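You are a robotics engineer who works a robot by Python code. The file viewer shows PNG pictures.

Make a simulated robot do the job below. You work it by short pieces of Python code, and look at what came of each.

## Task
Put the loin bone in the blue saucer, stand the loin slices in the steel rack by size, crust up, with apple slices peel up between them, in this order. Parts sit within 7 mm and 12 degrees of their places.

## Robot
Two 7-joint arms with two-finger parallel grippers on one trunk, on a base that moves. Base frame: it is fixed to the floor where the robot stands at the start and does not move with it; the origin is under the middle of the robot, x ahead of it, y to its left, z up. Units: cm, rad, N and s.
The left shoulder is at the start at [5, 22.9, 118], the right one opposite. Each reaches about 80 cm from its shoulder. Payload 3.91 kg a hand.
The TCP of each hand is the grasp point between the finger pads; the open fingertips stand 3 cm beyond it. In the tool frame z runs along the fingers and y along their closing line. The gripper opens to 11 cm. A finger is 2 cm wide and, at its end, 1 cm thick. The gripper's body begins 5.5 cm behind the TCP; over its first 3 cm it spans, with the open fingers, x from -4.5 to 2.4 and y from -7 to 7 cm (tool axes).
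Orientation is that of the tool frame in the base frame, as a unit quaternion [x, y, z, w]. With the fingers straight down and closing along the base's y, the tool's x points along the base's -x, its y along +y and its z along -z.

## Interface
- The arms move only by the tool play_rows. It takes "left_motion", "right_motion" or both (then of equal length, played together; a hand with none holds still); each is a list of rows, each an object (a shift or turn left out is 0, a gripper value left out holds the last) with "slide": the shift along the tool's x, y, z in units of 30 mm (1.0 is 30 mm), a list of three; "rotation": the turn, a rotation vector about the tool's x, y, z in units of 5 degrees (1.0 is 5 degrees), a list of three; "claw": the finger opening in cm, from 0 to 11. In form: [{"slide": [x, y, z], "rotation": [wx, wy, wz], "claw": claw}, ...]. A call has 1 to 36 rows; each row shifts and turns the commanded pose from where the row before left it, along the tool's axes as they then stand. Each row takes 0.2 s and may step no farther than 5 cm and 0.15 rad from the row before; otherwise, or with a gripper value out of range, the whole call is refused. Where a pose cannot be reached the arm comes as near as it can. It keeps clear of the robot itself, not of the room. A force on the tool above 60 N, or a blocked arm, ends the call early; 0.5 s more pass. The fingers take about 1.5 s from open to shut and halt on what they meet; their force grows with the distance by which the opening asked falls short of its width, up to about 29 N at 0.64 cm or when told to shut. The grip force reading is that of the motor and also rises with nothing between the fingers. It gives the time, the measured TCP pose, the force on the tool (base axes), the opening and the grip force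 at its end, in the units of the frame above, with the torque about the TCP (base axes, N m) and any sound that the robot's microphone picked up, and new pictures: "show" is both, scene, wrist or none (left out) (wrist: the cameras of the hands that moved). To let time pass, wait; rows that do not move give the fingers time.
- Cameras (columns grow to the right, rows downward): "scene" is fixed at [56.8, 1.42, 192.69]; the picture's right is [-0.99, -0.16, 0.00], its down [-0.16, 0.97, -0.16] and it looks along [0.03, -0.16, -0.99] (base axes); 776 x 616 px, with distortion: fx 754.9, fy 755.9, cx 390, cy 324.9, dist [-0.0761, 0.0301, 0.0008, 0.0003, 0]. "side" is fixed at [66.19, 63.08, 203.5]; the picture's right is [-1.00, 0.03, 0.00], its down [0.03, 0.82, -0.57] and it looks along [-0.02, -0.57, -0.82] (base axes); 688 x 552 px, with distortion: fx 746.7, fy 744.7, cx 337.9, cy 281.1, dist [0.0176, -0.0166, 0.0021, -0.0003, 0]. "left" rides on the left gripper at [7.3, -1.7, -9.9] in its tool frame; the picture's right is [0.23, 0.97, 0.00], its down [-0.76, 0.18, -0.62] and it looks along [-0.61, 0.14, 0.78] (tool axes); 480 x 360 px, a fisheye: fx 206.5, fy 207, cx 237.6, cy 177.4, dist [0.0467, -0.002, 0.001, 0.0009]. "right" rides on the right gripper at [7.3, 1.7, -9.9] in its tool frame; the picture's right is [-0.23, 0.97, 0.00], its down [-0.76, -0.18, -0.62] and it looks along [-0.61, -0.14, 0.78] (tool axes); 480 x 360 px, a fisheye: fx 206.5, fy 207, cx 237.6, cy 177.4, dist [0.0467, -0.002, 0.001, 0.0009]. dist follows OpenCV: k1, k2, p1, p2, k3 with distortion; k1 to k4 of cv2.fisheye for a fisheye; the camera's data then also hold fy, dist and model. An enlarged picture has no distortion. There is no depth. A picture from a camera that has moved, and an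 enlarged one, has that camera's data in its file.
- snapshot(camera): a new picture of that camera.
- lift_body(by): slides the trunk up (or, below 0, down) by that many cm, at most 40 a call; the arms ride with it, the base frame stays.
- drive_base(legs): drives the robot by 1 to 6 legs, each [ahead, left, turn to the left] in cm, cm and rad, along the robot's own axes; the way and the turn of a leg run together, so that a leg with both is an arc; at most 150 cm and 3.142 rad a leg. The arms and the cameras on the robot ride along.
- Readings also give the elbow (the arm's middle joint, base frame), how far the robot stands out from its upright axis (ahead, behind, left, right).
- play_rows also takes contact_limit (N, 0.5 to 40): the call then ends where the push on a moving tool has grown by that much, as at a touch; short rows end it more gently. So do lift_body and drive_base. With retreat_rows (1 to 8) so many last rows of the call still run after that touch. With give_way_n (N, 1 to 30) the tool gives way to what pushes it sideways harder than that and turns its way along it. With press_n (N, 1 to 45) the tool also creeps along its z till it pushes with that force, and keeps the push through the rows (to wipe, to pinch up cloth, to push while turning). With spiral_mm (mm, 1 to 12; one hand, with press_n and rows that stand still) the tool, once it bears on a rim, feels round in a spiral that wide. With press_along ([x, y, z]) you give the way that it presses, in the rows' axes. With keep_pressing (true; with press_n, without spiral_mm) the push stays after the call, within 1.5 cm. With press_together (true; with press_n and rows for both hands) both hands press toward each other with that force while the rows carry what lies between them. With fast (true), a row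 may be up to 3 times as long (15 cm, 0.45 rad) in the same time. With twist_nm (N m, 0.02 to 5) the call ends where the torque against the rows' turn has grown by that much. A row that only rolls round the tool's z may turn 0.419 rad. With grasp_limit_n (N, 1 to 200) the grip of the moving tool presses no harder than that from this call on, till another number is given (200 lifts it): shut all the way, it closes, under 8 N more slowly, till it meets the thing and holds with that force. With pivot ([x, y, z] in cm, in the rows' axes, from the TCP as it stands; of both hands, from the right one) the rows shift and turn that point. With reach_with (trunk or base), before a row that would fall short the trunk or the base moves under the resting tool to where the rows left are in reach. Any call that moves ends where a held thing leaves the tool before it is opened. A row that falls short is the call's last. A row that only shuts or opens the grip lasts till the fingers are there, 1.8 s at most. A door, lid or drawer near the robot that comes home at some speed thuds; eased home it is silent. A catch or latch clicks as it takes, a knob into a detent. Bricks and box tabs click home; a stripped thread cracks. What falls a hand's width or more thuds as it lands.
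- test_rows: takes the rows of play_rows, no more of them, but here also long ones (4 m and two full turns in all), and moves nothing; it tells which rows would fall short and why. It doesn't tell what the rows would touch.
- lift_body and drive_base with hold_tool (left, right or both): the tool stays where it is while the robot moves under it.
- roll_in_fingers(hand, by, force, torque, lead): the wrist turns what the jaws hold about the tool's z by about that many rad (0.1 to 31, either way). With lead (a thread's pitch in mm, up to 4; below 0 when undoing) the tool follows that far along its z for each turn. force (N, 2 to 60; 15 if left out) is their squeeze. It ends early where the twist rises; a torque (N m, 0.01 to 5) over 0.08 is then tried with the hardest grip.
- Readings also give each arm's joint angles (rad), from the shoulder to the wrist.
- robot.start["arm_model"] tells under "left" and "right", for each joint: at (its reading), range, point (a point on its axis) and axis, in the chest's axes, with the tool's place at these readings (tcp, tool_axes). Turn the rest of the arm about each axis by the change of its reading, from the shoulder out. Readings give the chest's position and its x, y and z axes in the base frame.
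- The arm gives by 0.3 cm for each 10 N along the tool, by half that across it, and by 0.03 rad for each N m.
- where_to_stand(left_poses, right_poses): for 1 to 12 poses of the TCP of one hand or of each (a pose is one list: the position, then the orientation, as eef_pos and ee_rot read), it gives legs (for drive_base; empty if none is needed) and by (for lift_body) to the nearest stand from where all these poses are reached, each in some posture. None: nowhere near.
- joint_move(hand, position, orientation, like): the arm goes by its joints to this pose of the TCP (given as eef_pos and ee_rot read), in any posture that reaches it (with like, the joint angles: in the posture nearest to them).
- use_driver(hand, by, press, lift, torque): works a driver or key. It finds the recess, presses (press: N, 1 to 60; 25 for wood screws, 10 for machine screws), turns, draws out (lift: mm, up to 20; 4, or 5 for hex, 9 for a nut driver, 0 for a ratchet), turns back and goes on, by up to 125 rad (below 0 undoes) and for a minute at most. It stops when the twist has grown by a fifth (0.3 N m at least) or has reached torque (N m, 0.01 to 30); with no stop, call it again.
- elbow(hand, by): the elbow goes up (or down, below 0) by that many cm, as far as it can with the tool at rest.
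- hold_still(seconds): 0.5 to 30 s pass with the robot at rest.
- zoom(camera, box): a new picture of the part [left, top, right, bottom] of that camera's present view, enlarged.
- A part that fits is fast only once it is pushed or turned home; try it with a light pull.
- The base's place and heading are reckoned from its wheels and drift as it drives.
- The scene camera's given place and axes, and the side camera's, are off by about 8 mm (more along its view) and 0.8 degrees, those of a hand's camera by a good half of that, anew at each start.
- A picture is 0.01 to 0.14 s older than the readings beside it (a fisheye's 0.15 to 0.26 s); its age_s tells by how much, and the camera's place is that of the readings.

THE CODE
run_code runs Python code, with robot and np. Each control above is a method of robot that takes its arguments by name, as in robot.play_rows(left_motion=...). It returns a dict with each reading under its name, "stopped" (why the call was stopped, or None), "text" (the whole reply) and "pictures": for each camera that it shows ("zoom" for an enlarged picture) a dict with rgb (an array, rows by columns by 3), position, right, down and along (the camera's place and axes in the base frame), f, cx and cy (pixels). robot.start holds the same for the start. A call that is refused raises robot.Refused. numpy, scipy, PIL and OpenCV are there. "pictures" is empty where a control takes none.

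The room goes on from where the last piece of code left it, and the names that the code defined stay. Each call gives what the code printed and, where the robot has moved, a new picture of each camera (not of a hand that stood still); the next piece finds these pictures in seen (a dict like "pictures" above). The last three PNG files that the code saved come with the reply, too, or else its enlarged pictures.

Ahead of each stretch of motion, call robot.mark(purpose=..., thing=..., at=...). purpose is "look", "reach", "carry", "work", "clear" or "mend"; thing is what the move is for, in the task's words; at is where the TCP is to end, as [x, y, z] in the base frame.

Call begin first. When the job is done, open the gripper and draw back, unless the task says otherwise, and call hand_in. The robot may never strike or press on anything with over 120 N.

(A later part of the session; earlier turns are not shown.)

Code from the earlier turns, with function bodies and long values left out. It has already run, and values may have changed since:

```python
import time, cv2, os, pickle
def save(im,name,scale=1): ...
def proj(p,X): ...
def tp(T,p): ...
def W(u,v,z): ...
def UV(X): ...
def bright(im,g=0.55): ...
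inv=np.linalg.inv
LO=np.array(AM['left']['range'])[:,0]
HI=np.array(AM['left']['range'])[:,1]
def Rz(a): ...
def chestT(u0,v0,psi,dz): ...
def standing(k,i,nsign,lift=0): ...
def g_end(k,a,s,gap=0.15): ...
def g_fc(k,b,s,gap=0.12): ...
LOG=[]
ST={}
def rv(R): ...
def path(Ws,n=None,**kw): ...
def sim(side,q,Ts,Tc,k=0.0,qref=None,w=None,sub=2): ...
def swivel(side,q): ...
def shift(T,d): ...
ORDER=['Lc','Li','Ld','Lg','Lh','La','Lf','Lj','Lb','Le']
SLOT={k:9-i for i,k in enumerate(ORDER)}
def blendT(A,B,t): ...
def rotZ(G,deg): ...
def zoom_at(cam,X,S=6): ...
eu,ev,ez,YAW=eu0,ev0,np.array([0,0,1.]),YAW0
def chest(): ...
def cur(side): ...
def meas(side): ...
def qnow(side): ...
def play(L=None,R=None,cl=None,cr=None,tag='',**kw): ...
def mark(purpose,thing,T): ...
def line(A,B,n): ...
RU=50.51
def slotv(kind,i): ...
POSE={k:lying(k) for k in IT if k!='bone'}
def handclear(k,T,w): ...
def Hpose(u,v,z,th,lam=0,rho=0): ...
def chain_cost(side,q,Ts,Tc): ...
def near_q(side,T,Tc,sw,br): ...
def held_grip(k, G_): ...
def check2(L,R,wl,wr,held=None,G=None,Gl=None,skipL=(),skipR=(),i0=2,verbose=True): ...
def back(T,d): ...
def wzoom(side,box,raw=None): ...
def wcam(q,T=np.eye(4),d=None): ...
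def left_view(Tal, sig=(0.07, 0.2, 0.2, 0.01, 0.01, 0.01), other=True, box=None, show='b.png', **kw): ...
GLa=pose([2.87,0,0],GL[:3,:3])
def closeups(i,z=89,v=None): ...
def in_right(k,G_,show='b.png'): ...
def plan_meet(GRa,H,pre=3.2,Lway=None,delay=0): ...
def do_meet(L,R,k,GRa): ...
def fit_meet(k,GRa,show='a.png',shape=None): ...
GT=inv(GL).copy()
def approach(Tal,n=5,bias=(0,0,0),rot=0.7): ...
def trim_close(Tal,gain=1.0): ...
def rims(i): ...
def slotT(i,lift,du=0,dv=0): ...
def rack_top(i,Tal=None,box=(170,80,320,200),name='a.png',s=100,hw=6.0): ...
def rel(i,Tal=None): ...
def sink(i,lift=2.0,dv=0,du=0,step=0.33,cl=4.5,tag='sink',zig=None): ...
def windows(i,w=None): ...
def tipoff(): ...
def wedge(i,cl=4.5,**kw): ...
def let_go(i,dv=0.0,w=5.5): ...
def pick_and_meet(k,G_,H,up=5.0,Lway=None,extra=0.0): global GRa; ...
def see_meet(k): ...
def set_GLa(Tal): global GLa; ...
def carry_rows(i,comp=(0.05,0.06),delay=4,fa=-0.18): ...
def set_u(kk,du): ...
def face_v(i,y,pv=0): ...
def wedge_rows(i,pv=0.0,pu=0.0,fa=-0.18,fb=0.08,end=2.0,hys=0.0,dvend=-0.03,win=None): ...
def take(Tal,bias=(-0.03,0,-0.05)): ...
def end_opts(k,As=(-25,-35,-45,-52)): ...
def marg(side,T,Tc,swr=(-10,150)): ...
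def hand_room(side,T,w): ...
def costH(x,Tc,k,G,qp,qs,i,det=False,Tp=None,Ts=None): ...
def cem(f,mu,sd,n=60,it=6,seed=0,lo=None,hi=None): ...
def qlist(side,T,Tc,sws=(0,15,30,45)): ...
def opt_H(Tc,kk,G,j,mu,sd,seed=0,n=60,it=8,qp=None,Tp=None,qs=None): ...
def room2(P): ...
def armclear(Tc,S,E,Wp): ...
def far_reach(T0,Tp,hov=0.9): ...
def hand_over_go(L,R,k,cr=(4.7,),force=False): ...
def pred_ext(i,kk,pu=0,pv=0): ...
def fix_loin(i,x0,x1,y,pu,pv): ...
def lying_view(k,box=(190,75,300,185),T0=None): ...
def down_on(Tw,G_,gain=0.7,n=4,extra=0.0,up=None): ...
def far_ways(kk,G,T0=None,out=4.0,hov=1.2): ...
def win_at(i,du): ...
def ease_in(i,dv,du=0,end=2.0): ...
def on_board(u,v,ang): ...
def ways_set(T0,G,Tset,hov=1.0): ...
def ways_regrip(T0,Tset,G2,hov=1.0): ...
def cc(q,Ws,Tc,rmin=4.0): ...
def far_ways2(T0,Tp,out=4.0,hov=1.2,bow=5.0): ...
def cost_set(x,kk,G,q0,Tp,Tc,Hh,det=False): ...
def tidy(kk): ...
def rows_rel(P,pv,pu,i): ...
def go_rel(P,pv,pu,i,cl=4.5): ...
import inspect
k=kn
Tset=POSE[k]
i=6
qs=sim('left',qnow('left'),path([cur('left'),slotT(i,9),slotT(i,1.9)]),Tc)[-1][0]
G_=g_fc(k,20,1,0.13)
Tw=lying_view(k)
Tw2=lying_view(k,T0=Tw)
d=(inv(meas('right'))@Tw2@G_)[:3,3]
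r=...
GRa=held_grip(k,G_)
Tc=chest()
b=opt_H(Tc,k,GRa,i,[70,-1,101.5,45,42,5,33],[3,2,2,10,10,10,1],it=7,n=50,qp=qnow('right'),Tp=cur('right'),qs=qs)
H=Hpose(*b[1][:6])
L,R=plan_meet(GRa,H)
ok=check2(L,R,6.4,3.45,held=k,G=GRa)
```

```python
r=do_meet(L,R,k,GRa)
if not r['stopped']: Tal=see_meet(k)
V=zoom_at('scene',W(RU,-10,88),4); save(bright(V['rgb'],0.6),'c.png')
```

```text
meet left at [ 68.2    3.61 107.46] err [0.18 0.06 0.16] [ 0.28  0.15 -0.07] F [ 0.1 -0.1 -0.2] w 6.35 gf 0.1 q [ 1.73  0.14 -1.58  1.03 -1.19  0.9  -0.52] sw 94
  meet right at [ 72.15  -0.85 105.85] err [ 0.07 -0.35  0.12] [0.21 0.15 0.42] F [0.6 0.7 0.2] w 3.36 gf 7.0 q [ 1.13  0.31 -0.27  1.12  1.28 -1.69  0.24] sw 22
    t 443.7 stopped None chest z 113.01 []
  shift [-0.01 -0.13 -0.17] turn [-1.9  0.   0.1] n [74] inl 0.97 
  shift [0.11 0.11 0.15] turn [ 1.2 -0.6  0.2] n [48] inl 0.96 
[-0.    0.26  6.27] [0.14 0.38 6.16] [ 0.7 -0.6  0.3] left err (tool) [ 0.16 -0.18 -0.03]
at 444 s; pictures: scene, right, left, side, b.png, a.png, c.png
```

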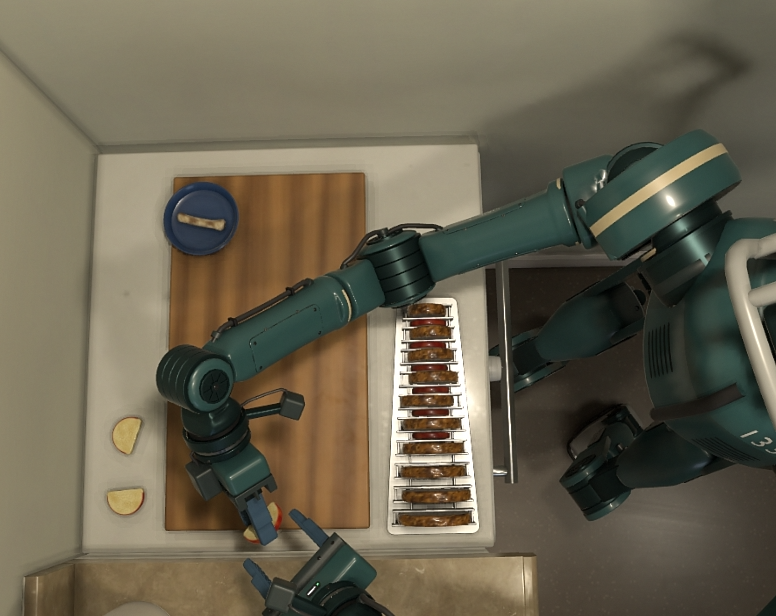

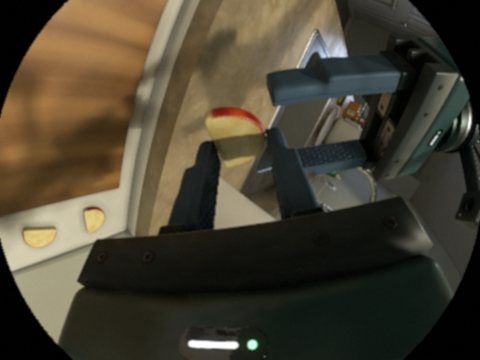

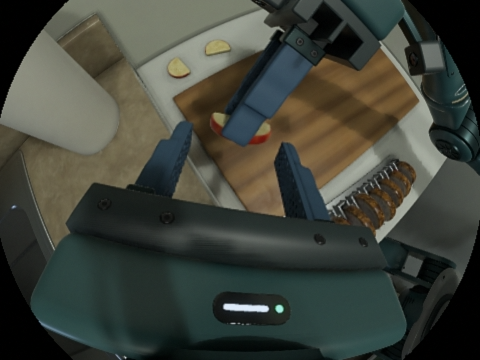

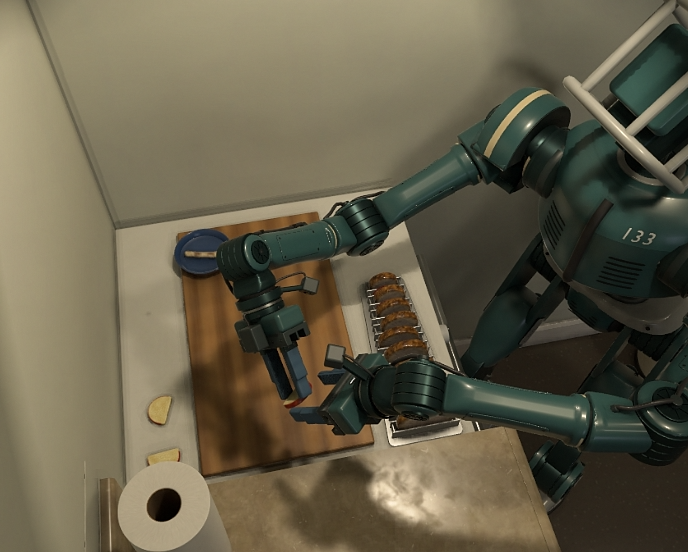

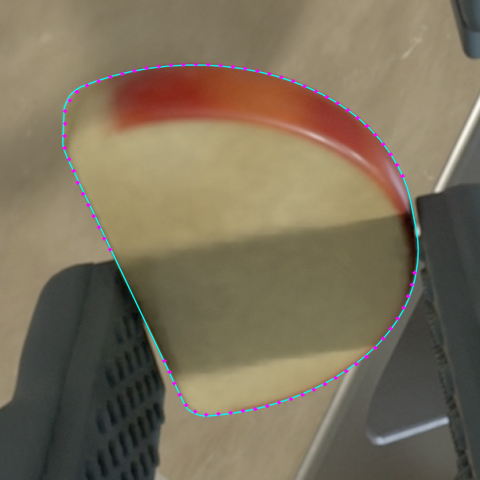

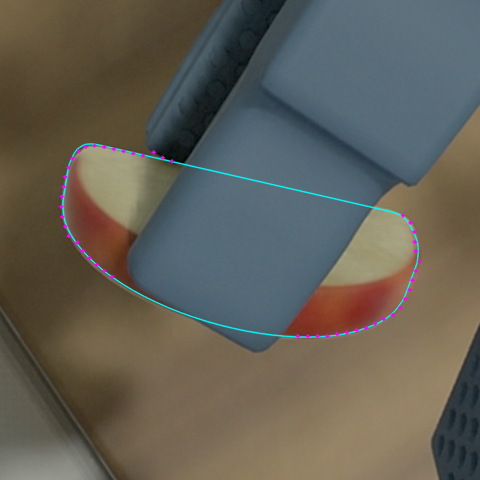

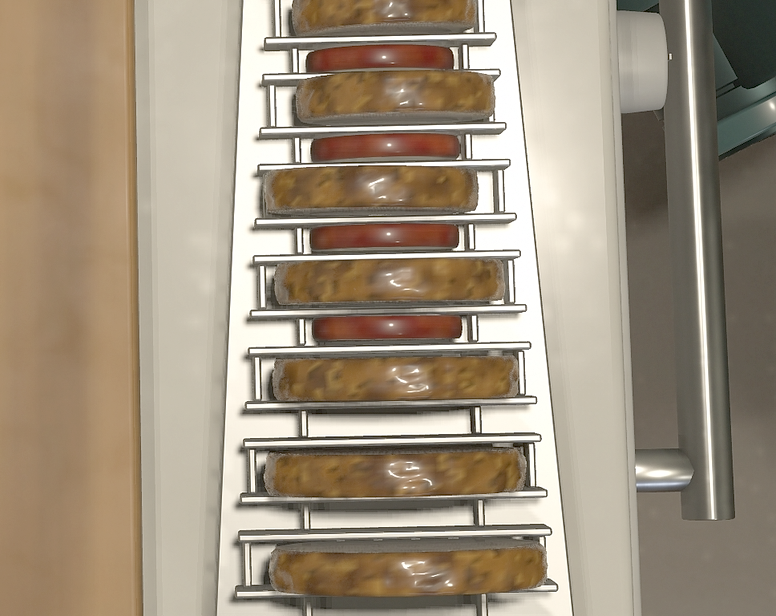

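```python
Tal=take(Tal,bias=(0,0,-0.1)); print(Tal[:3,3].round(2),GT[:3,3])
```

```text
approach left at [ 69.88   1.6  105.17] err [ 0.13 -0.11  0.2 ] [ 0.1   0.09 -0.25] F [0.2 0.2 0. ] w 6.35 gf 0.0 q [ 1.7   0.05 -1.59  0.94 -1.21  0.87 -0.53] sw 94
    t 445.9 stopped None chest z 113.01 []
  moved (tool) [0.23 0.55 3.43] asked [0.11 0.4  3.41]
  shift [ 0.13 -0.06  0.09] turn [ 0.7 -0.1 -0.1] n [45] inl 0.89 
  in left hand: off-plane 0.01 along -0.22 past 0.39 tilt [ 0.3 -0.5 -0.6]
  close left at [ 69.89   1.84 105.25] err [ 0.14 -0.12  0.14] [ 0.1   0.1  -0.38] F [0.1 0.1 0.1] w 5.24 gf 6.6 q [ 1.7   0.05 -1.59  0.94 -1.2   0.87 -0.54] sw 94
    t 447.6 stopped None chest z 113.01 []
  shift [-0.12  0.06 -0.  ] turn [-0.4  0.2 -0.1] n [45] inl 0.82 
  in left hand: off-plane 0.08 along 0.01 past 0.12 tilt [ 0.3 -0.3 -0.3]
[0.08 0.01 2.88] [0.05 0.   2.85]
at 448 s; pictures: scene, left, side, b.png
```

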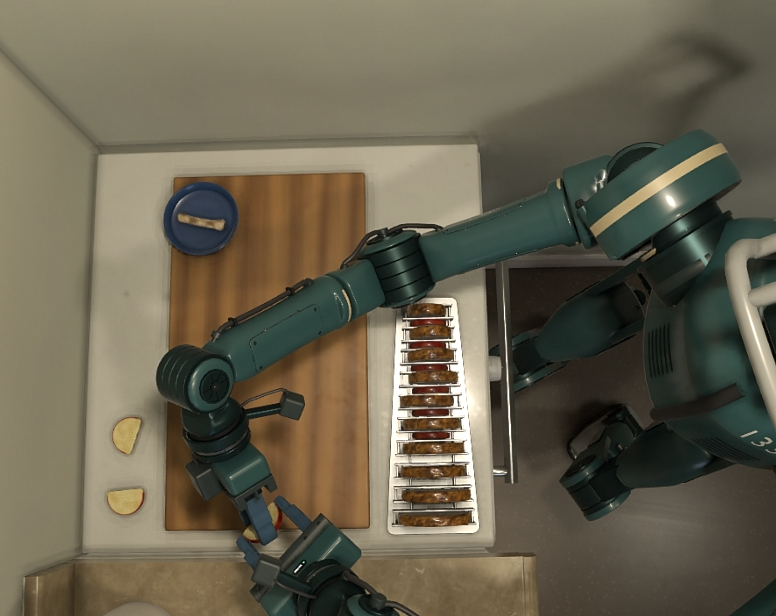

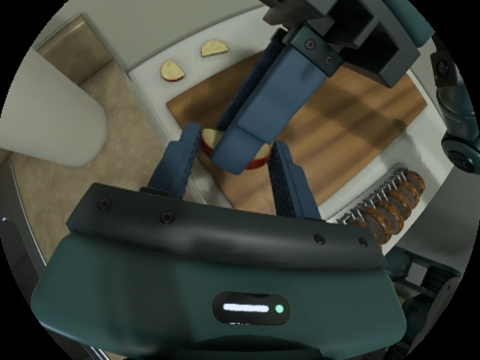

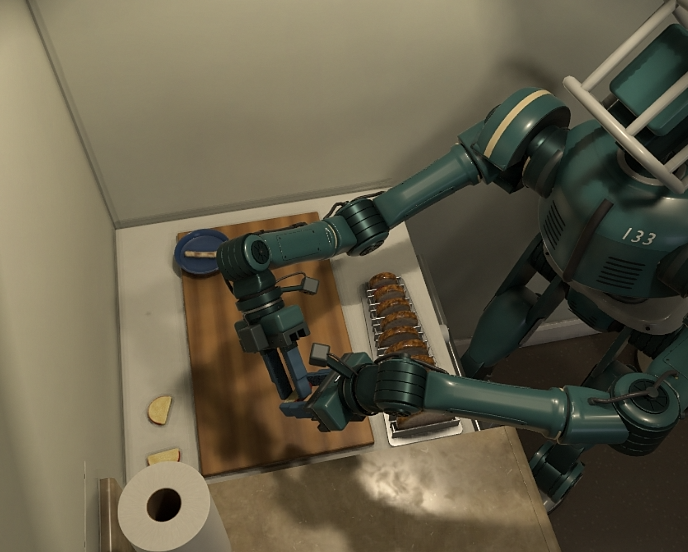

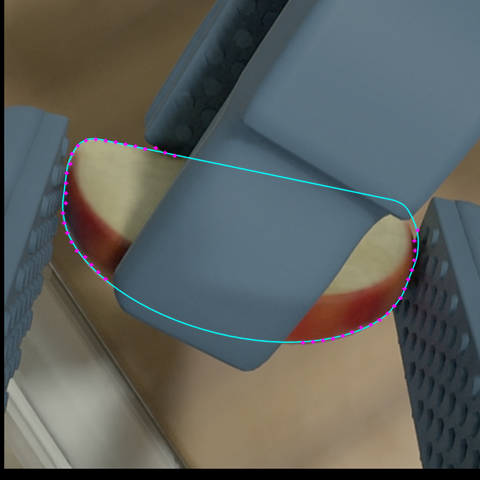

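```python
Tal=left_view(Tal); print(Tal[:3,3],ST['left_width'],ST['left_finger_force']); set_GLa(Tal)
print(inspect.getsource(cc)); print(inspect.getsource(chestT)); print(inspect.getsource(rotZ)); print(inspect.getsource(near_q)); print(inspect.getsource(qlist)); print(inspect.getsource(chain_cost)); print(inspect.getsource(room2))
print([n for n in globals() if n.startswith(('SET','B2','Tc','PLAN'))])
print(UV(chest()[:3,3]))
```

```text
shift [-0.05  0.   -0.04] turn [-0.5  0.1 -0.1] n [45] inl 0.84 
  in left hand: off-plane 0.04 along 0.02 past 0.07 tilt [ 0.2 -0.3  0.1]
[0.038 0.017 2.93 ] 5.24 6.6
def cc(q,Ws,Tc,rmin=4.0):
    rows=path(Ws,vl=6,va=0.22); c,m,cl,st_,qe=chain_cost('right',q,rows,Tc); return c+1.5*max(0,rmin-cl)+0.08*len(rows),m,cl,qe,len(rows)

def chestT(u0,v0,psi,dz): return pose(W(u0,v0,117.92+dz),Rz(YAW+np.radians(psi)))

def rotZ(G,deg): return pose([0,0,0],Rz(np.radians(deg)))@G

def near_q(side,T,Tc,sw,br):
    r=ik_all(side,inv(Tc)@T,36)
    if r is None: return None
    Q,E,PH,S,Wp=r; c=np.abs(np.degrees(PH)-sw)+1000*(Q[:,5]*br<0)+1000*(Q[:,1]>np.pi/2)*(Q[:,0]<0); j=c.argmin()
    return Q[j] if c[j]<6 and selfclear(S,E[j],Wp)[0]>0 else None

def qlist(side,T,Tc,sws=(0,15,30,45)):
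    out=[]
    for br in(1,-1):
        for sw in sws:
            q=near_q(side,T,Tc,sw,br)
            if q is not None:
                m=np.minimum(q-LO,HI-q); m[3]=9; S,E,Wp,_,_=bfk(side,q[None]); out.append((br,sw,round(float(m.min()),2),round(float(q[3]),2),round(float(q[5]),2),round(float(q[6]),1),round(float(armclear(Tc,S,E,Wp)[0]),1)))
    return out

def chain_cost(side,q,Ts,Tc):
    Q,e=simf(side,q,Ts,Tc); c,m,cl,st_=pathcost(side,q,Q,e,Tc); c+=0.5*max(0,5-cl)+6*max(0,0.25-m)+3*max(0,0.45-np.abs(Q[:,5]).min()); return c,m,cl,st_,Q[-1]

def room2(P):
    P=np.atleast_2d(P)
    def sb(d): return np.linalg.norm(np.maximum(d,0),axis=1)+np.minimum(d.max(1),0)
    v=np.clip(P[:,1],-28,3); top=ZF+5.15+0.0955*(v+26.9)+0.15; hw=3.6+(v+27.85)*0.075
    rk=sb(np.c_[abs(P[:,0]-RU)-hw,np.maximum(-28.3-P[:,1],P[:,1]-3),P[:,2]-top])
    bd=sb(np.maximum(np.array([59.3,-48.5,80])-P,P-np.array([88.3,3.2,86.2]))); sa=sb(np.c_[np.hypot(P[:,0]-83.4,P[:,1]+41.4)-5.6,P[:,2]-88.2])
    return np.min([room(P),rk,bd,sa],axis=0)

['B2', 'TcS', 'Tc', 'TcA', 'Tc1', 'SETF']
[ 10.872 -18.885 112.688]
at 448 s; pictures: b.png
```

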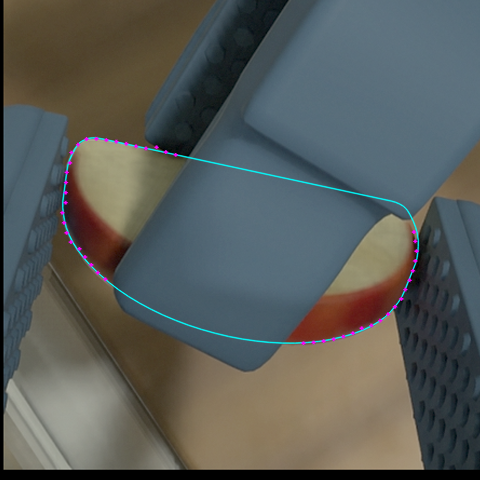

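```python
print([(l[0],l[1].get('left_width')) for l in LOG if l[0]=='close' or l[0]=='right open'][-14:] if 'left_width' in LOG[-1][1] else list(LOG[-1][1].keys()))
print(ST['right_contact_force'],ST['left_contact_force'],ST['right_width'])
q=wzoom('left',[185,100,295,190]); p=wcam(q,np.eye(4)); im=cv2.resize(bright(q['rgb'],0.6),None,fx=2,fy=2,interpolation=cv2.INTER_CUBIC); w=ST['left_width']/2
for s in (1,-1):
    uv=proj(p,np.array([[-1,s*w,3],[1,s*w,3],[1,s*w,0],[-1,s*w,0]]))*2+0.5; cv2.polylines(im,[np.round(uv*16).astype(np.int32)],True,(255,0,0),1,cv2.LINE_AA,4)
save(im,'a.png')
q=wzoom('right',[180,70,320,190]); save(cv2.resize(bright(q['rgb'],0.6),None,fx=2,fy=2,interpolation=cv2.INTER_CUBIC),'b.png')
X=tp(meas('left'),[0,0,3])[0]
save(np.hstack([bright(zoom_at('scene',X,6)['rgb'],0.6)[:552],bright(zoom_at('side',X,6)['rgb'],0.6)]),'c.png')
```

```text
[('close', 5.17), ('right open', 5.07), ('close', 5.44), ('close', 5.26), ('right open', 5.05), ('close', 6.37), ('close', 5.16), ('right open', 5.07), ('close', 5.45), ('close', 5.18), ('right open', 5.07), ('close', 5.48), ('close', 5.48), ('close', 5.24)]
[0.3, 0.5, -1.2] [0.1, 0.1, 0.1] 3.36
Traceback (most recent call last):
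  File "code260", line 9, in <module>
    save(np.hstack([bright(zoom_at('scene',X,6)['rgb'],0.6)[:552],bright(zoom_at('side',X,6)['rgb'],0.6)]),'c.png')
         ~~~~~~~~~^^^^^^^^^^^^^^^^^^^^^^^^^^^^^^^^^^^^^^^^^^^^^^^^^^^^^^^^^^^^^^^^^^^^^^^^^^^^^^^^^^^^^^^^
ValueError: all the input array dimensions except for the concatenation axis must match exactly, but along dimension 0, the array at index 0 has size 552 and the array at index 1 has size 548
at 448 s; pictures: a.png, b.png
```

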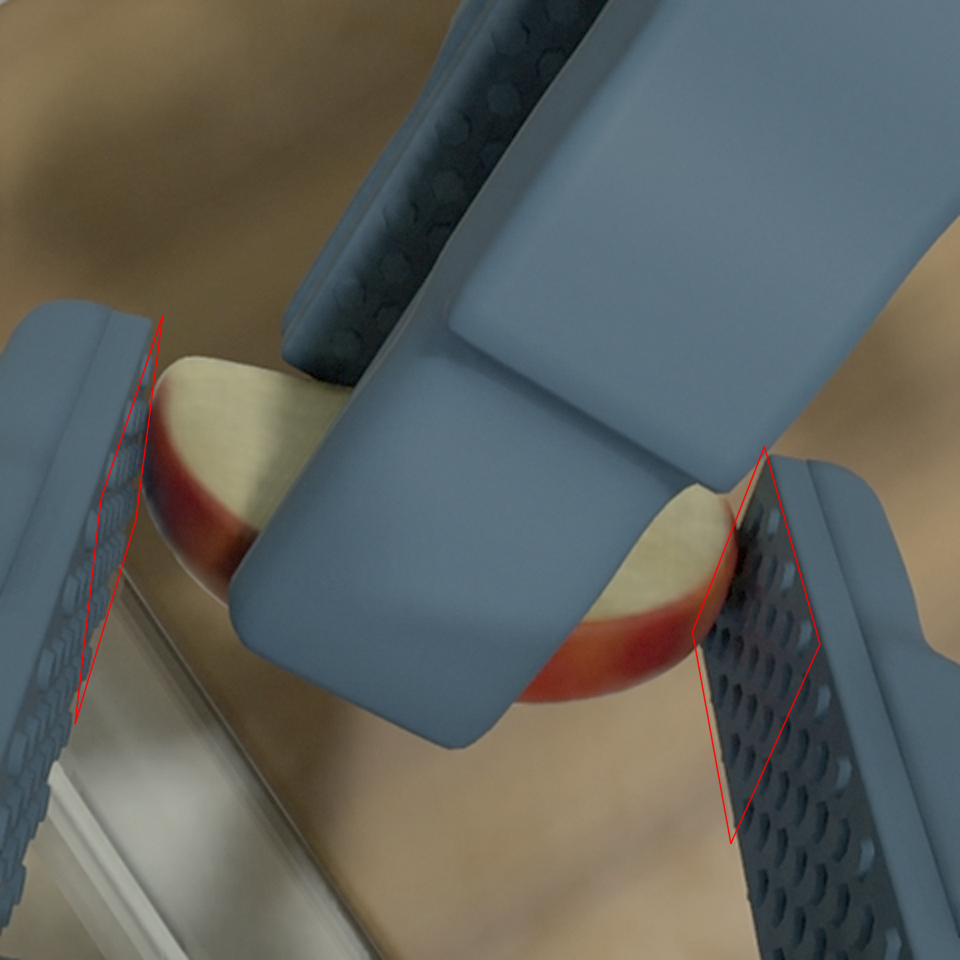

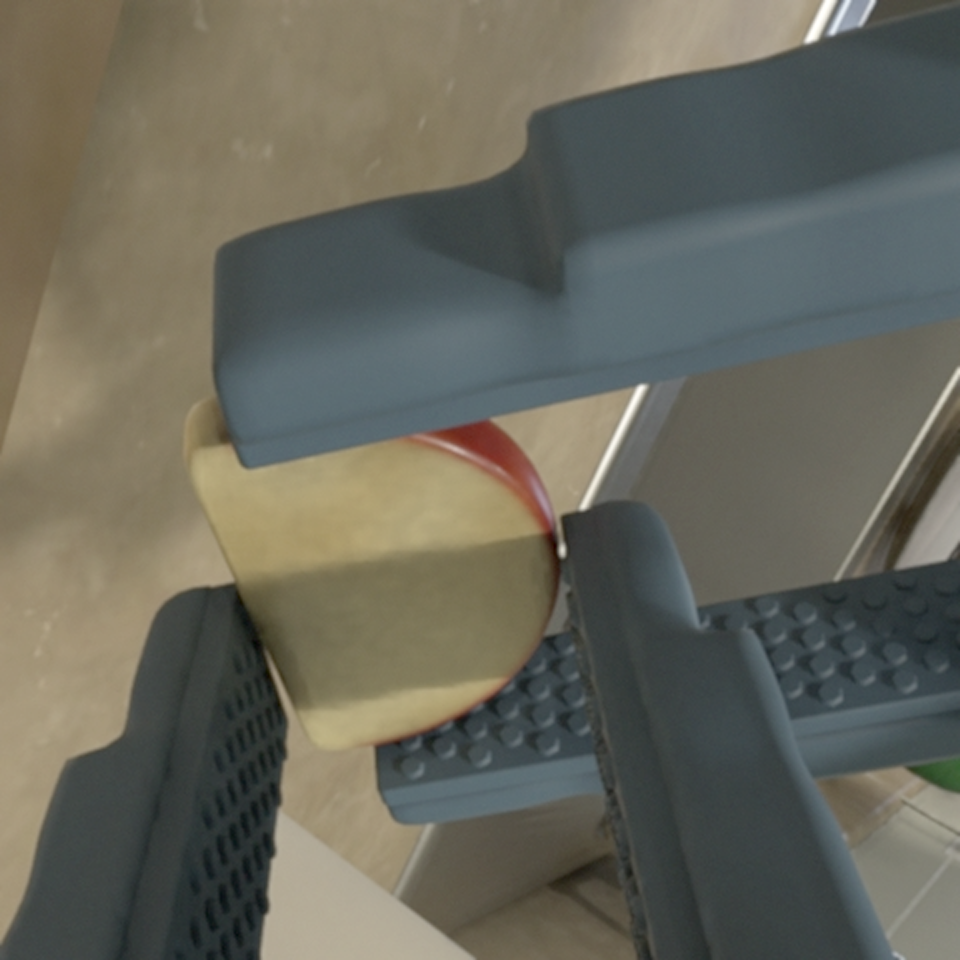

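```python
print(np.degrees(rv(POSE['Ah'][:3,:3]))-np.degrees(YAW)*np.array([0,0,1]), np.degrees(rv(POSE['Ai'][:3,:3]))-np.degrees(YAW)*np.array([0,0,1]))
Tc=chest()
for dv in (6,9,12):
    Tc2=shift(Tc,ev*dv); print('dv',dv)
    for a in (-25,-35,-45):
        for mis in (0,8):
            G=rotZ(g_end('Ah',a,1,0.13),mis); T=POSE['Ah']@G
            print('  Ah',a,mis,'hc %.1f'%handclear('Ah',shift(T,ez*1.5),6.4),[q for q in qlist('right',T,Tc2,(15,30,45,60)) if q[0]==-1])
    for b_ in (30,38,45):
        G=g_fc('Ai',b_,1,0.13); T=POSE['Ai']@G
        print('  Ai',b_,'hc %.1f'%handclear('Ai',shift(T,ez*1.5),4.7),[q for q in qlist('right',T,Tc2,(15,30,45,60)) if q[0]==-1])
```

```text
[  0.    0.  -17.8] [ 0.     0.    94.605]
dv 6
  Ah -25 0 hc 1.6 []
  Ah -25 8 hc 1.6 []
  Ah -35 0 hc 1.6 []
  Ah -35 8 hc 1.6 [(-1, 15, 0.62, 0.48, -1.16, 0.7, 5.0), (-1, 30, 0.66, 0.48, -1.16, 0.7, 5.5), (-1, 45, 0.69, 0.48, -1.15, 0.8, 6.1), (-1, 60, 0.75, 0.48, -1.12, 0.9, 7.7)]
  Ah -45 0 hc 1.6 [(-1, 15, 0.58, 0.62, -1.17, 1.0, 1.9), (-1, 30, 0.63, 0.62, -1.18, 1.0, 2.6), (-1, 45, 0.68, 0.62, -1.18, 1.1, 3.4), (-1, 60, 0.75, 0.62, -1.17, 1.2, 5.5)]
  Ah -45 8 hc 1.6 [(-1, 15, 0.63, 0.77, -1.15, 0.8, 0.1), (-1, 30, 0.69, 0.77, -1.15, 0.9, 0.9), (-1, 45, 0.75, 0.77, -1.15, 0.9, 2.0), (-1, 60, 0.84, 0.77, -1.13, 1.1, 4.8)]
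  Ai 30 hc 1.6 []
  Ai 38 hc 1.5 []
  Ai 45 hc 1.4 [(-1, 15, 0.49, 0.33, -0.86, 0.6, 5.6), (-1, 30, 0.52, 0.33, -0.86, 0.7, 5.8), (-1, 45, 0.54, 0.33, -0.86, 0.7, 6.2), (-1, 60, 0.58, 0.33, -0.84, 0.8, 6.9)]
dv 9
  Ah -25 0 hc 1.6 []
  Ah -25 8 hc 1.6 []
  Ah -35 0 hc 1.6 [(-1, 15, 0.65, 0.51, -1.22, 0.8, 4.5), (-1, 30, 0.69, 0.51, -1.22, 0.9, 5.0), (-1, 45, 0.72, 0.51, -1.21, 0.9, 5.6), (-1, 60, 0.78, 0.51, -1.18, 1.0, 7.3)]
  Ah -35 8 hc 1.6 [(-1, 15, 0.68, 0.64, -1.22, 0.7, 2.8), (-1, 30, 0.73, 0.64, -1.22, 0.7, 3.4), (-1, 45, 0.78, 0.64, -1.21, 0.8, 4.3), (-1, 60, 0.85, 0.64, -1.16, 0.9, 6.6)]
  Ah -45 0 hc 1.6 [(-1, 15, 0.64, 0.76, -1.21, 0.9, -0.0), (-1, 30, 0.7, 0.76, -1.22, 1.0, 0.8), (-1, 45, 0.76, 0.76, -1.22, 1.0, 1.8), (-1, 60, 0.81, 0.76, -1.2, 1.2, 4.6)]
  Ah -45 8 hc 1.6 [(-1, 15, 0.68, 0.87, -1.17, 0.7, -1.4), (-1, 30, 0.75, 0.87, -1.18, 0.8, -0.4), (-1, 45, 0.82, 0.87, -1.18, 0.9, 0.8), (-1, 60, 0.86, 0.87, -1.14, 1.1, 4.0)]
  Ai 30 hc 1.6 []
  Ai 38 hc 1.5 [(-1, 15, 0.52, 0.19, -0.9, 0.5, 8.1), (-1, 30, 0.54, 0.19, -0.89, 0.5, 8.1), (-1, 45, 0.55, 0.19, -0.89, 0.5, 8.1), (-1, 60, 0.57, 0.19, -0.87, 0.6, 8.1)]
  Ai 45 hc 1.4 [(-1, 15, 0.57, 0.6, -0.97, 0.6, 1.9), (-1, 30, 0.62, 0.6, -0.97, 0.6, 2.5), (-1, 45, 0.66, 0.6, -0.96, 0.7, 3.3), (-1, 60, 0.73, 0.6, -0.93, 0.8, 5.3)]
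dv 12
  Ah -25 0 hc 1.6 []
  Ah -25 8 hc 1.6 [(-1, 15, 0.71, 0.26, -1.19, 0.5, 8.8), (-1, 30, 0.73, 0.26, -1.18, 0.5, 8.9), (-1, 45, 0.75, 0.26, -1.17, 0.6, 9.2), (-1, 60, 0.78, 0.26, -1.15, 0.6, 9.7)]
  Ah -35 0 hc 1.6 [(-1, 15, 0.71, 0.65, -1.27, 0.8, 2.4), (-1, 30, 0.74, 0.65, -1.27, 0.8, 3.1), (-1, 45, 0.75, 0.65, -1.26, 0.9, 4.0), (-1, 60, 0.79, 0.65, -1.22, 1.0, 6.3)]
  Ah -35 8 hc 1.6 [(-1, 15, 0.74, 0.75, -1.26, 0.6, 1.2), (-1, 30, 0.76, 0.75, -1.25, 0.7, 2.0), (-1, 45, 0.77, 0.75, -1.24, 0.7, 3.1), (-1, 60, 0.82, 0.75, -1.18, 0.9, 5.8)]
  Ah -45 0 hc 1.6 [(-1, 15, 0.7, 0.86, -1.23, 0.8, -1.5), (-1, 30, 0.77, 0.86, -1.24, 0.9, -0.5), (-1, 45, 0.77, 0.86, -1.24, 1.0, 0.7), (-1, 60, 0.79, 0.86, -1.21, 1.2, 3.8)]
  Ah -45 8 hc 1.6 [(-1, 15, 0.73, 0.96, -1.19, 0.7, -2.5), (-1, 30, 0.81, 0.96, -1.19, 0.8, -1.5), (-1, 45, 0.82, 0.96, -1.19, 0.9, -0.1), (-1, 60, 0.86, 0.96, -1.15, 1.0, 3.4)]
  Ai 30 hc 1.6 []
  Ai 38 hc 1.5 [(-1, 15, 0.62, 0.53, -1.05, 0.5, 3.5), (-1, 30, 0.66, 0.53, -1.05, 0.5, 4.0), (-1, 45, 0.7, 0.53, -1.03, 0.6, 4.7), (-1, 60, 0.76, 0.53, -0.99, 0.7, 6.4)]
  Ai 45 hc 1.4 [(-1, 15, 0.63, 0.75, -1.02, 0.5, -0.2), (-1, 30, 0.69, 0.75, -1.02, 0.6, 0.6), (-1, 45, 0.75, 0.75, -1.01, 0.7, 1.7), (-1, 60, 0.83, 0.75, -0.97, 0.8, 4.3)]
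at 448 s; pictures: none, as the robot has not moved
```

```python
DV=10.0; Tc2=shift(Tc,ev*DV)
def wait_ways(Tp,dv,up=4.0,bk=1.5,out=4.0):
    T0=cur('right'); B=back(T0,out); Tw_=shift(Tp,-ev*dv+ez*up-eu*bk); M=blendT(B,Tw_,0.75); M[2,3]=max(M[2,3],Tw_[2,3]+5)
    return [T0,(back(T0,out*0.5),0.7),B,M,Tw_]
res={}
for a,mis in ((-32,4),(-35,0),(-33,8),(-30,8),(-38,0)):
    G=rotZ(g_end('Ah',a,1,0.13),mis); Tp=POSE['Ah']@G
    R=path(wait_ways(Tp,DV)); o=sim('right',qnow('right'),R,Tc); q1=o[-1][0]
    o2=sim('right',q1,line(shift(R[-1],ev*DV),Tp,4),Tc2); q2=o2[-1][0]; res[a,mis]=(G,Tp,q2)
    Q=np.array([x[0] for x in o+o2]); m=np.minimum(Q-LO,HI-Q)
    print(a,mis,len(R),'err %.2f'%max(x[1][0] for x in o+o2),'lim',m.min(0).round(2),'room %.1f %.1f'%(min(x[3] for x in o),min(x[3] for x in o2)),q2.round(2),round(swivel('right',q2)))
```

```text
-32 4 16 err 0.00 lim [1.75 0.71 1.9  0.48 1.58 0.28 2.17] room 4.5 5.8 [ 1.22  0.37 -0.66  0.52  0.35 -1.21  0.8 ] 43
-35 0 16 err 0.00 lim [1.77 0.71 1.89 0.53 1.58 0.28 2.07] room 4.6 5.2 [ 1.19  0.37 -0.68  0.56  0.28 -1.23  0.92] 44
-33 8 15 err 0.00 lim [1.8  0.71 1.92 0.58 1.58 0.28 2.22] room 4.6 5.0 [ 1.17  0.41 -0.65  0.62  0.37 -1.21  0.75] 43
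-30 8 15 err 0.00 lim [1.73 0.71 1.91 0.45 1.58 0.28 2.26] room 4.6 6.2 [ 1.23  0.37 -0.65  0.49  0.41 -1.2   0.7 ] 43
-38 0 16 err 0.00 lim [1.82 0.71 1.89 0.62 1.58 0.28 2.03] room 4.6 4.2 [ 1.15  0.39 -0.68  0.65  0.23 -1.23  0.97] 45
at 448 s; pictures: none, as the robot has not moved
```

```python
Gh,Tph,q2=res[-35,0]
H7=shift(H,ev*0)
b=cem(lambda x:cost_set(x,'Ah',Gh,q2,Tph,Tc2,H7),[82,-6,60,20],[3,4,12,4],n=36,it=5,lo=[64,-30,-40,15],hi=[84.5,-1.5,130,40]); print(cost_set(b[1],'Ah',Gh,q2,Tph,Tc2,H7,True)); SETH=b[1]
kn='Ah'; Gn=Gh
R=path(wait_ways(Tph,DV)); L=carry_rows(i,comp=(-0.08,0.03),delay=5)
Lx=L+[L[-1]]*(max(len(R),len(L))-len(L)+2)
print(check2(Lx,R,5.2,[4.4]*4+[6.4]*(len(Lx)-4),held=k,Gl=GLa)); print(windows(i,2.53))
```

```text
[84.4 -6.5 91.9 15.6] set 4.1 0.53 3.6 13 [ 1.14  0.57 -0.55  0.64  1.32 -1.48 -1.24] | regrip 2.5 0.42 4.6 11 [ 1.14  0.48 -0.73  0.92  0.7  -1.58  0.67] | to H 2.6 0.19 4.0 9 [ 1.06  0.53 -0.26  1.25  1.48 -1.82  0.24] hc 1.4
9.1167036901804
   left n 21 step [2.56 0.13] err 0.0 lim j2 0.37 room 16.8 dq 0.07 sw 111 [ 1.84 -0.03 -1.82  1.48 -1.27  1.35 -0.66] [('held/Lg', 0.36, 20), ('held/Ld', 0.6, 16), ('Ld', 0.69, 18)]
   right n 16 step [2.71 0.13] err 0.0 lim j6 0.28 room 4.6 dq 0.11 sw 44 [ 1.17  0.43 -0.66  0.79  0.3  -1.4   0.94] [('board', 3.75, 15), ('room', 4.13, 20), ('Ah', 4.75, 20)]
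   hands [16.9 18.8 19.6 19.7 19.7 19.8 19.8 19.8] min 0.8 arms 4.0 every row is in reach
True
(np.float64(0.41), np.float64(-0.05), np.float64(6.31), np.float64(6.73))
at 448 s; pictures: scene, side
```

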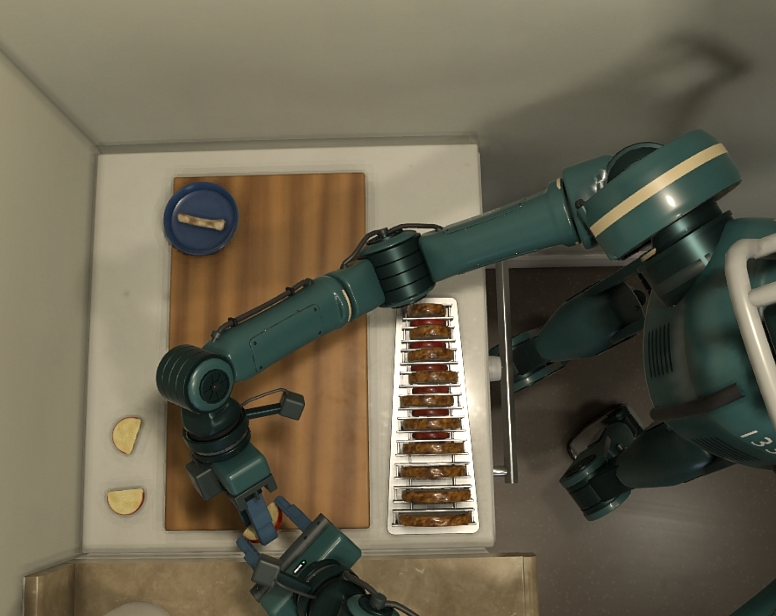

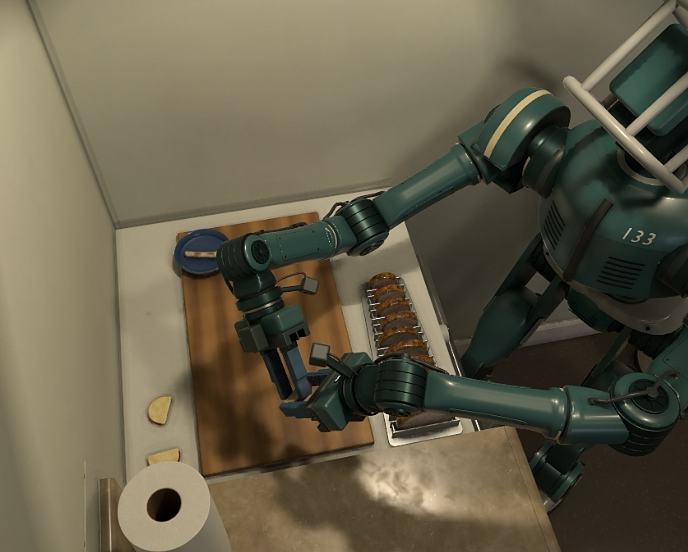

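```python
r=hand_over_go(L,R,k,cr=(6.4,))
Tal=left_view(inv(GLa)); print(Tal[:3,3].round(2),inv(GLa)[:3,3].round(2))
rack_top(i); closeups(i,91)
```

```text
left n 21 step [2.56 0.13] err 0.0 lim j2 0.37 room 16.8 dq 0.07 sw 111 [ 1.84 -0.03 -1.82  1.48 -1.27  1.35 -0.66] [('held/Lg', 0.36, 20), ('held/Ld', 0.6, 16), ('Ld', 0.69, 18)]
   right n 16 step [2.71 0.13] err 0.0 lim j6 0.28 room 4.6 dq 0.11 sw 44 [ 1.17  0.43 -0.66  0.79  0.3  -1.4   0.94] [('board', 3.75, 15), ('room', 4.13, 20), ('Ah', 4.75, 20)]
   hands [16.9 18.8 19.6 19.7 19.7 19.8 19.8 19.8] min 0.8 arms 4.0 every row is in reach
  right open right at [ 72.16  -0.84 105.82] err [ 0.07 -0.35  0.09] [0.3  0.11 0.3 ] F [ 0.2 -0.1 -0.2] w 4.26 gf 0.0 q [ 1.13  0.31 -0.27  1.12  1.28 -1.69  0.24] sw 22
    t 448.5 stopped None chest z 113.01 []
  carry left at [50.42 -6.05 95.47] err [-0.01  0.09 -0.01] [ 0.03  0.12 -0.09] F [ 0.7 -0.4 -1. ] w 5.07 gf 5.4 q [ 1.84 -0.03 -1.82  1.47 -1.27  1.35 -0.66] sw 111
  carry right at [ 91.27 -20.04  91.95] err [ 0.04 -0.23  0.09] [0.02 0.09 0.56] F [ 0.3 -0.2  0.6] w 6.37 gf 0.1 q [ 1.17  0.43 -0.64  0.78  0.29 -1.39  0.91] sw 43
    t 452.8 stopped None chest z 113.06 []
  shift [-0.01 -0.06  0.02] turn [0.  1.3 0.7] n [77] inl 0.81 
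  in left hand: off-plane 0.02 along -0.06 past -0.00 tilt [ 0.7  1.3 -0. ]
[ 0.02 -0.06  3.  ] [-0.    0.    2.99]
  rel (du,dv,lift) [-0.15 -0.06  6.47] tilt [ 0.   0.1 -0.1]
at 453 s; pictures: scene, right, left, side, b.png, a.png, c.png
```

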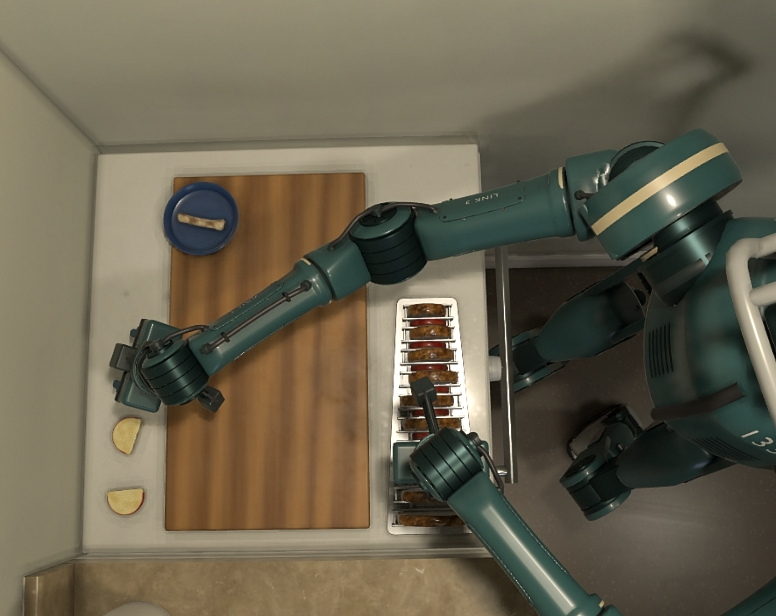

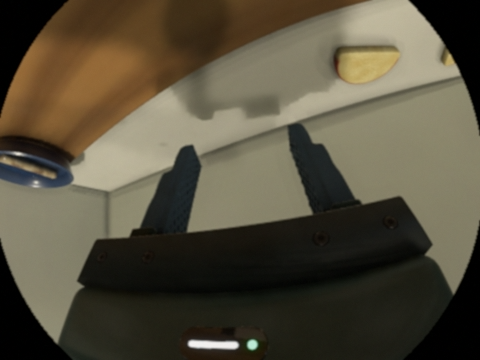

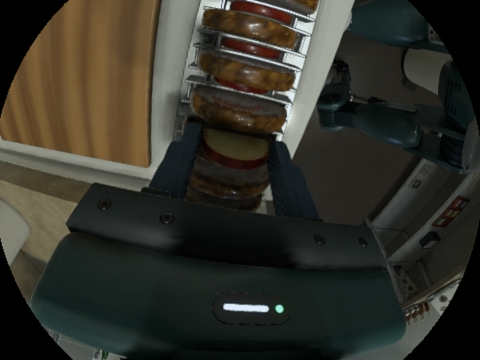

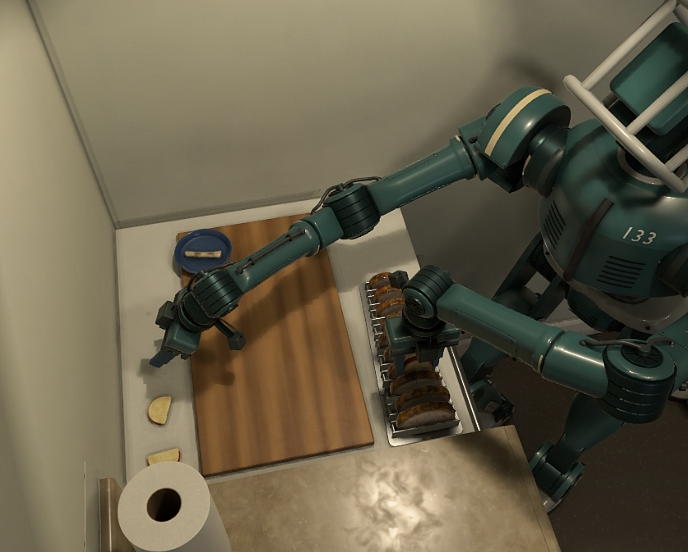

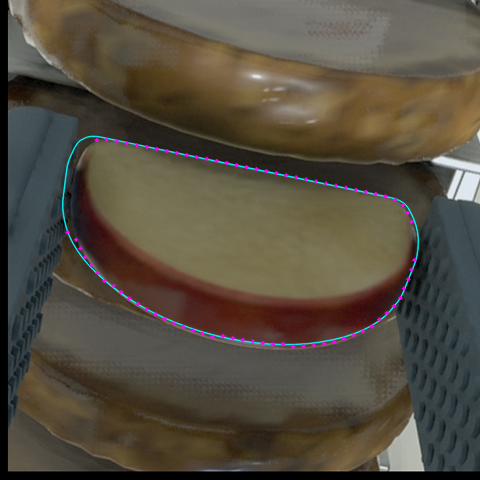

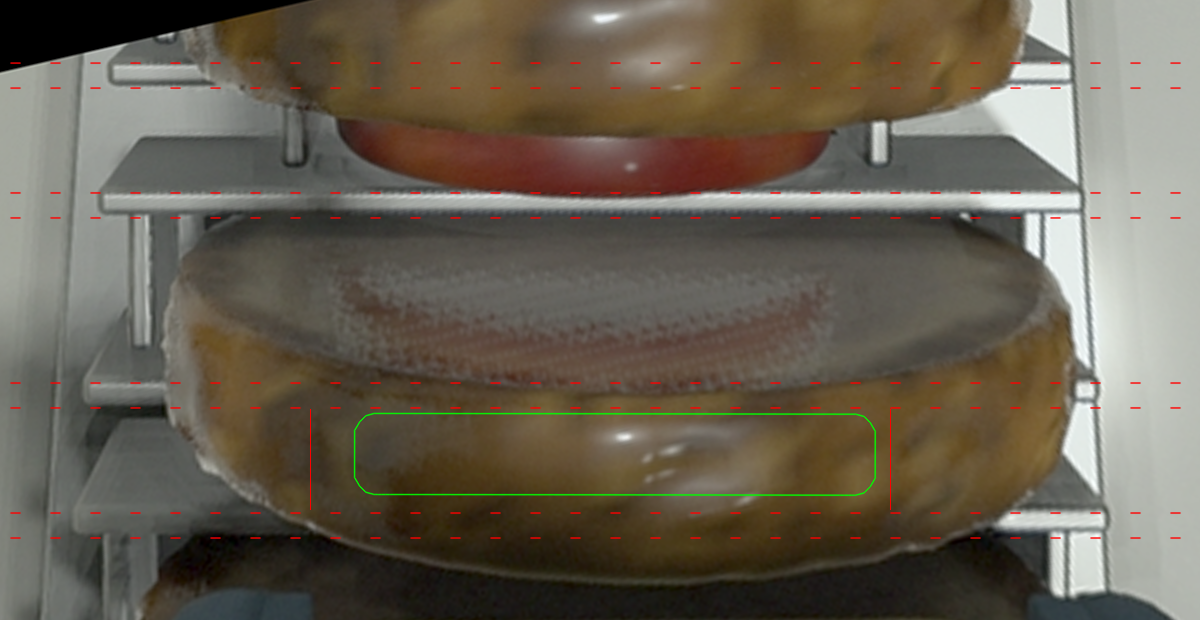

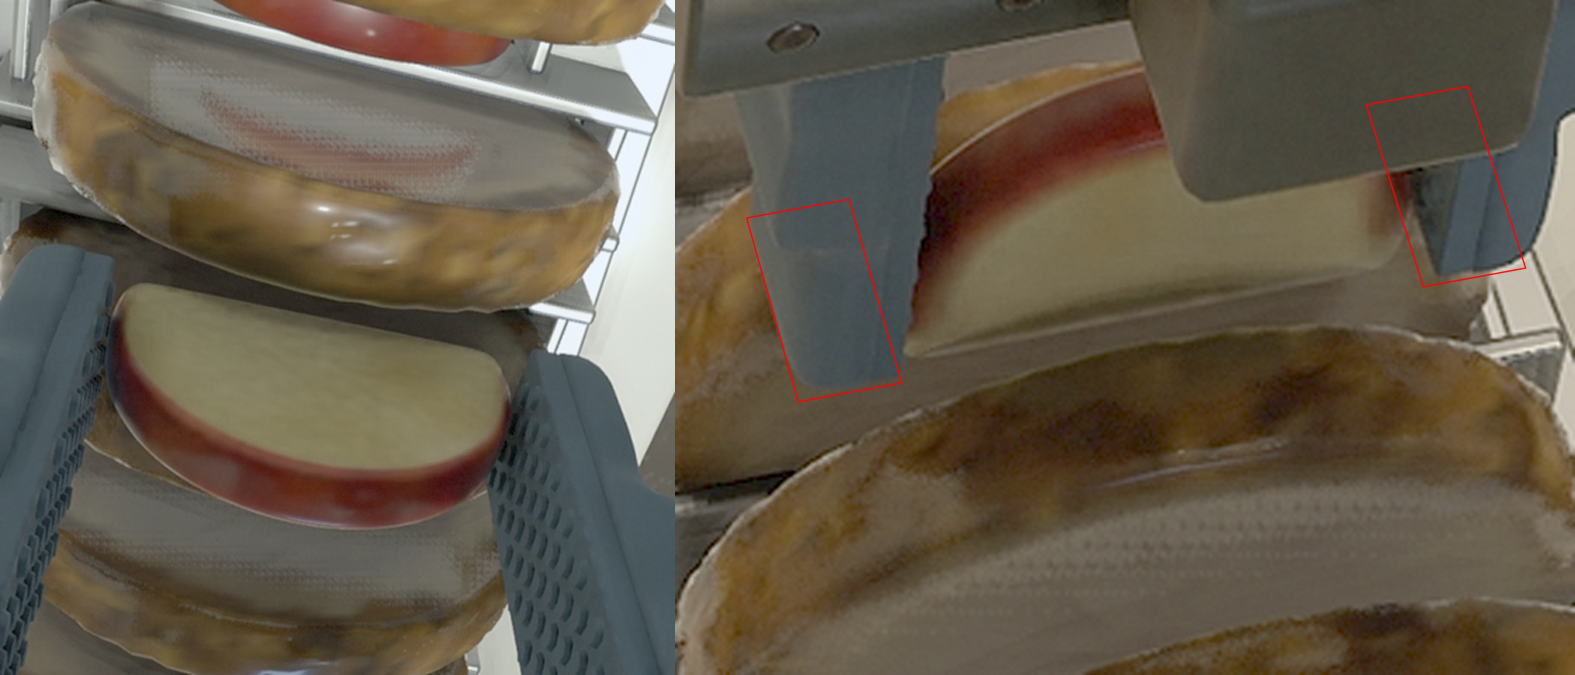

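```python
pv,pu=-0.03,0.085
fa_=fix_loin(i,163,1077,584,pu,pv); print('face_v',face_v(i,584,pv))
for kk in (ORDER[9-i],ORDER[8-i]): print(kk,(UV(POSE[kk][:3,3])-[RU,slotv('L',SLOT[kk]),0]).round(2),np.degrees(UV(rv(POSE[kk][:3,:3]@standing(kk,SLOT[kk],-1)[:3,:3].T))).round(1))
print(windows(i)); print([np.round(win_at(i,d),2).tolist() for d in (-0.3,-0.2,-0.1,0,0.1,0.2,0.3)]); print(rel(i),tipoff())
print([(l[0],l[1].get('t')) for l in LOG[-40:] if l[0] in('wedge','in')])
```

```text
Lg pred (152, 1063, 591) now du -0.15 dv 0.06 face -0.84
face_v -0.891548975102139
Lg [-0.15  0.06 88.2 ] [0. 0. 0.]
Ld [ 0.01  0.07 88.33] [0. 0. 0.]
(np.float64(0.46), np.float64(-0.15), np.float64(6.3), np.float64(6.79))
[[0.0, -0.3, 6.38, 6.87], [0.0, -0.2, 6.32, 6.82], [0.0, -0.1, 6.33, 6.76], [0.0, 0.0, 6.39, 6.7], [0.0, 0.1, 6.45, 6.75], [0.0, 0.2, 6.5, 6.81], [0.0, 0.3, 6.55, 6.86]]
[-0.145 -0.062  6.473] 0.7502860933732796
[('wedge', 388.5), ('in', 390.5), ('wedge', 411.1), ('wedge', 413.2), ('wedge', 417.4), ('wedge', 420.2)]
at 453 s; pictures: none, as the robot has not moved
```

```python
P=[(-0.15,-0.10,6.2),(-0.15,-0.10,5.9),(-0.15,-0.10,5.65),(-0.15,-0.10,5.65),(-0.15,0.14,5.63),(-0.15,0.14,5.63),(-0.15,0.14,5.35),(-0.15,0.13,5.1),(-0.13,0.07,4.95),(-0.1,0.01,4.75),(-0.07,-0.01,4.4),(-0.04,-0.02,4.0),(0,-0.02,3.55),(0,-0.02,3.1),(0,-0.02,2.7),(0,-0.02,2.35),(0,-0.02,2.0)]
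r=go_rel(P,pv,pu,i)
```

```text
wedge left at [50.55 -5.74 94.69] err [-0.11  0.38  3.68] [ 0.06  0.1  -0.19] F [ 0.2 -0.5  0.7] w 5.07 gf 6.0 q [ 1.83 -0.03 -1.83  1.47 -1.28  1.34 -0.67] sw 111
    t 455.1 stopped stopped in row 9 (left hand): the force on the tool changed by as much as was asked; the commanded pose now lies on the row's line, as far along as the tool got chest z 113.06 ["stopped in row 9 (left hand): the force on the tool changed by as much as was asked; the commanded pose now lies on the row's line, as far along as the tool got"]
  F [-0.4 -0.6  0.9]
  rel (du,dv,lift) [0.01 0.27 5.65] tilt [ 0.1  0.  -0.1]
at 456 s; pictures: scene, left, side, a.png, c.png
```

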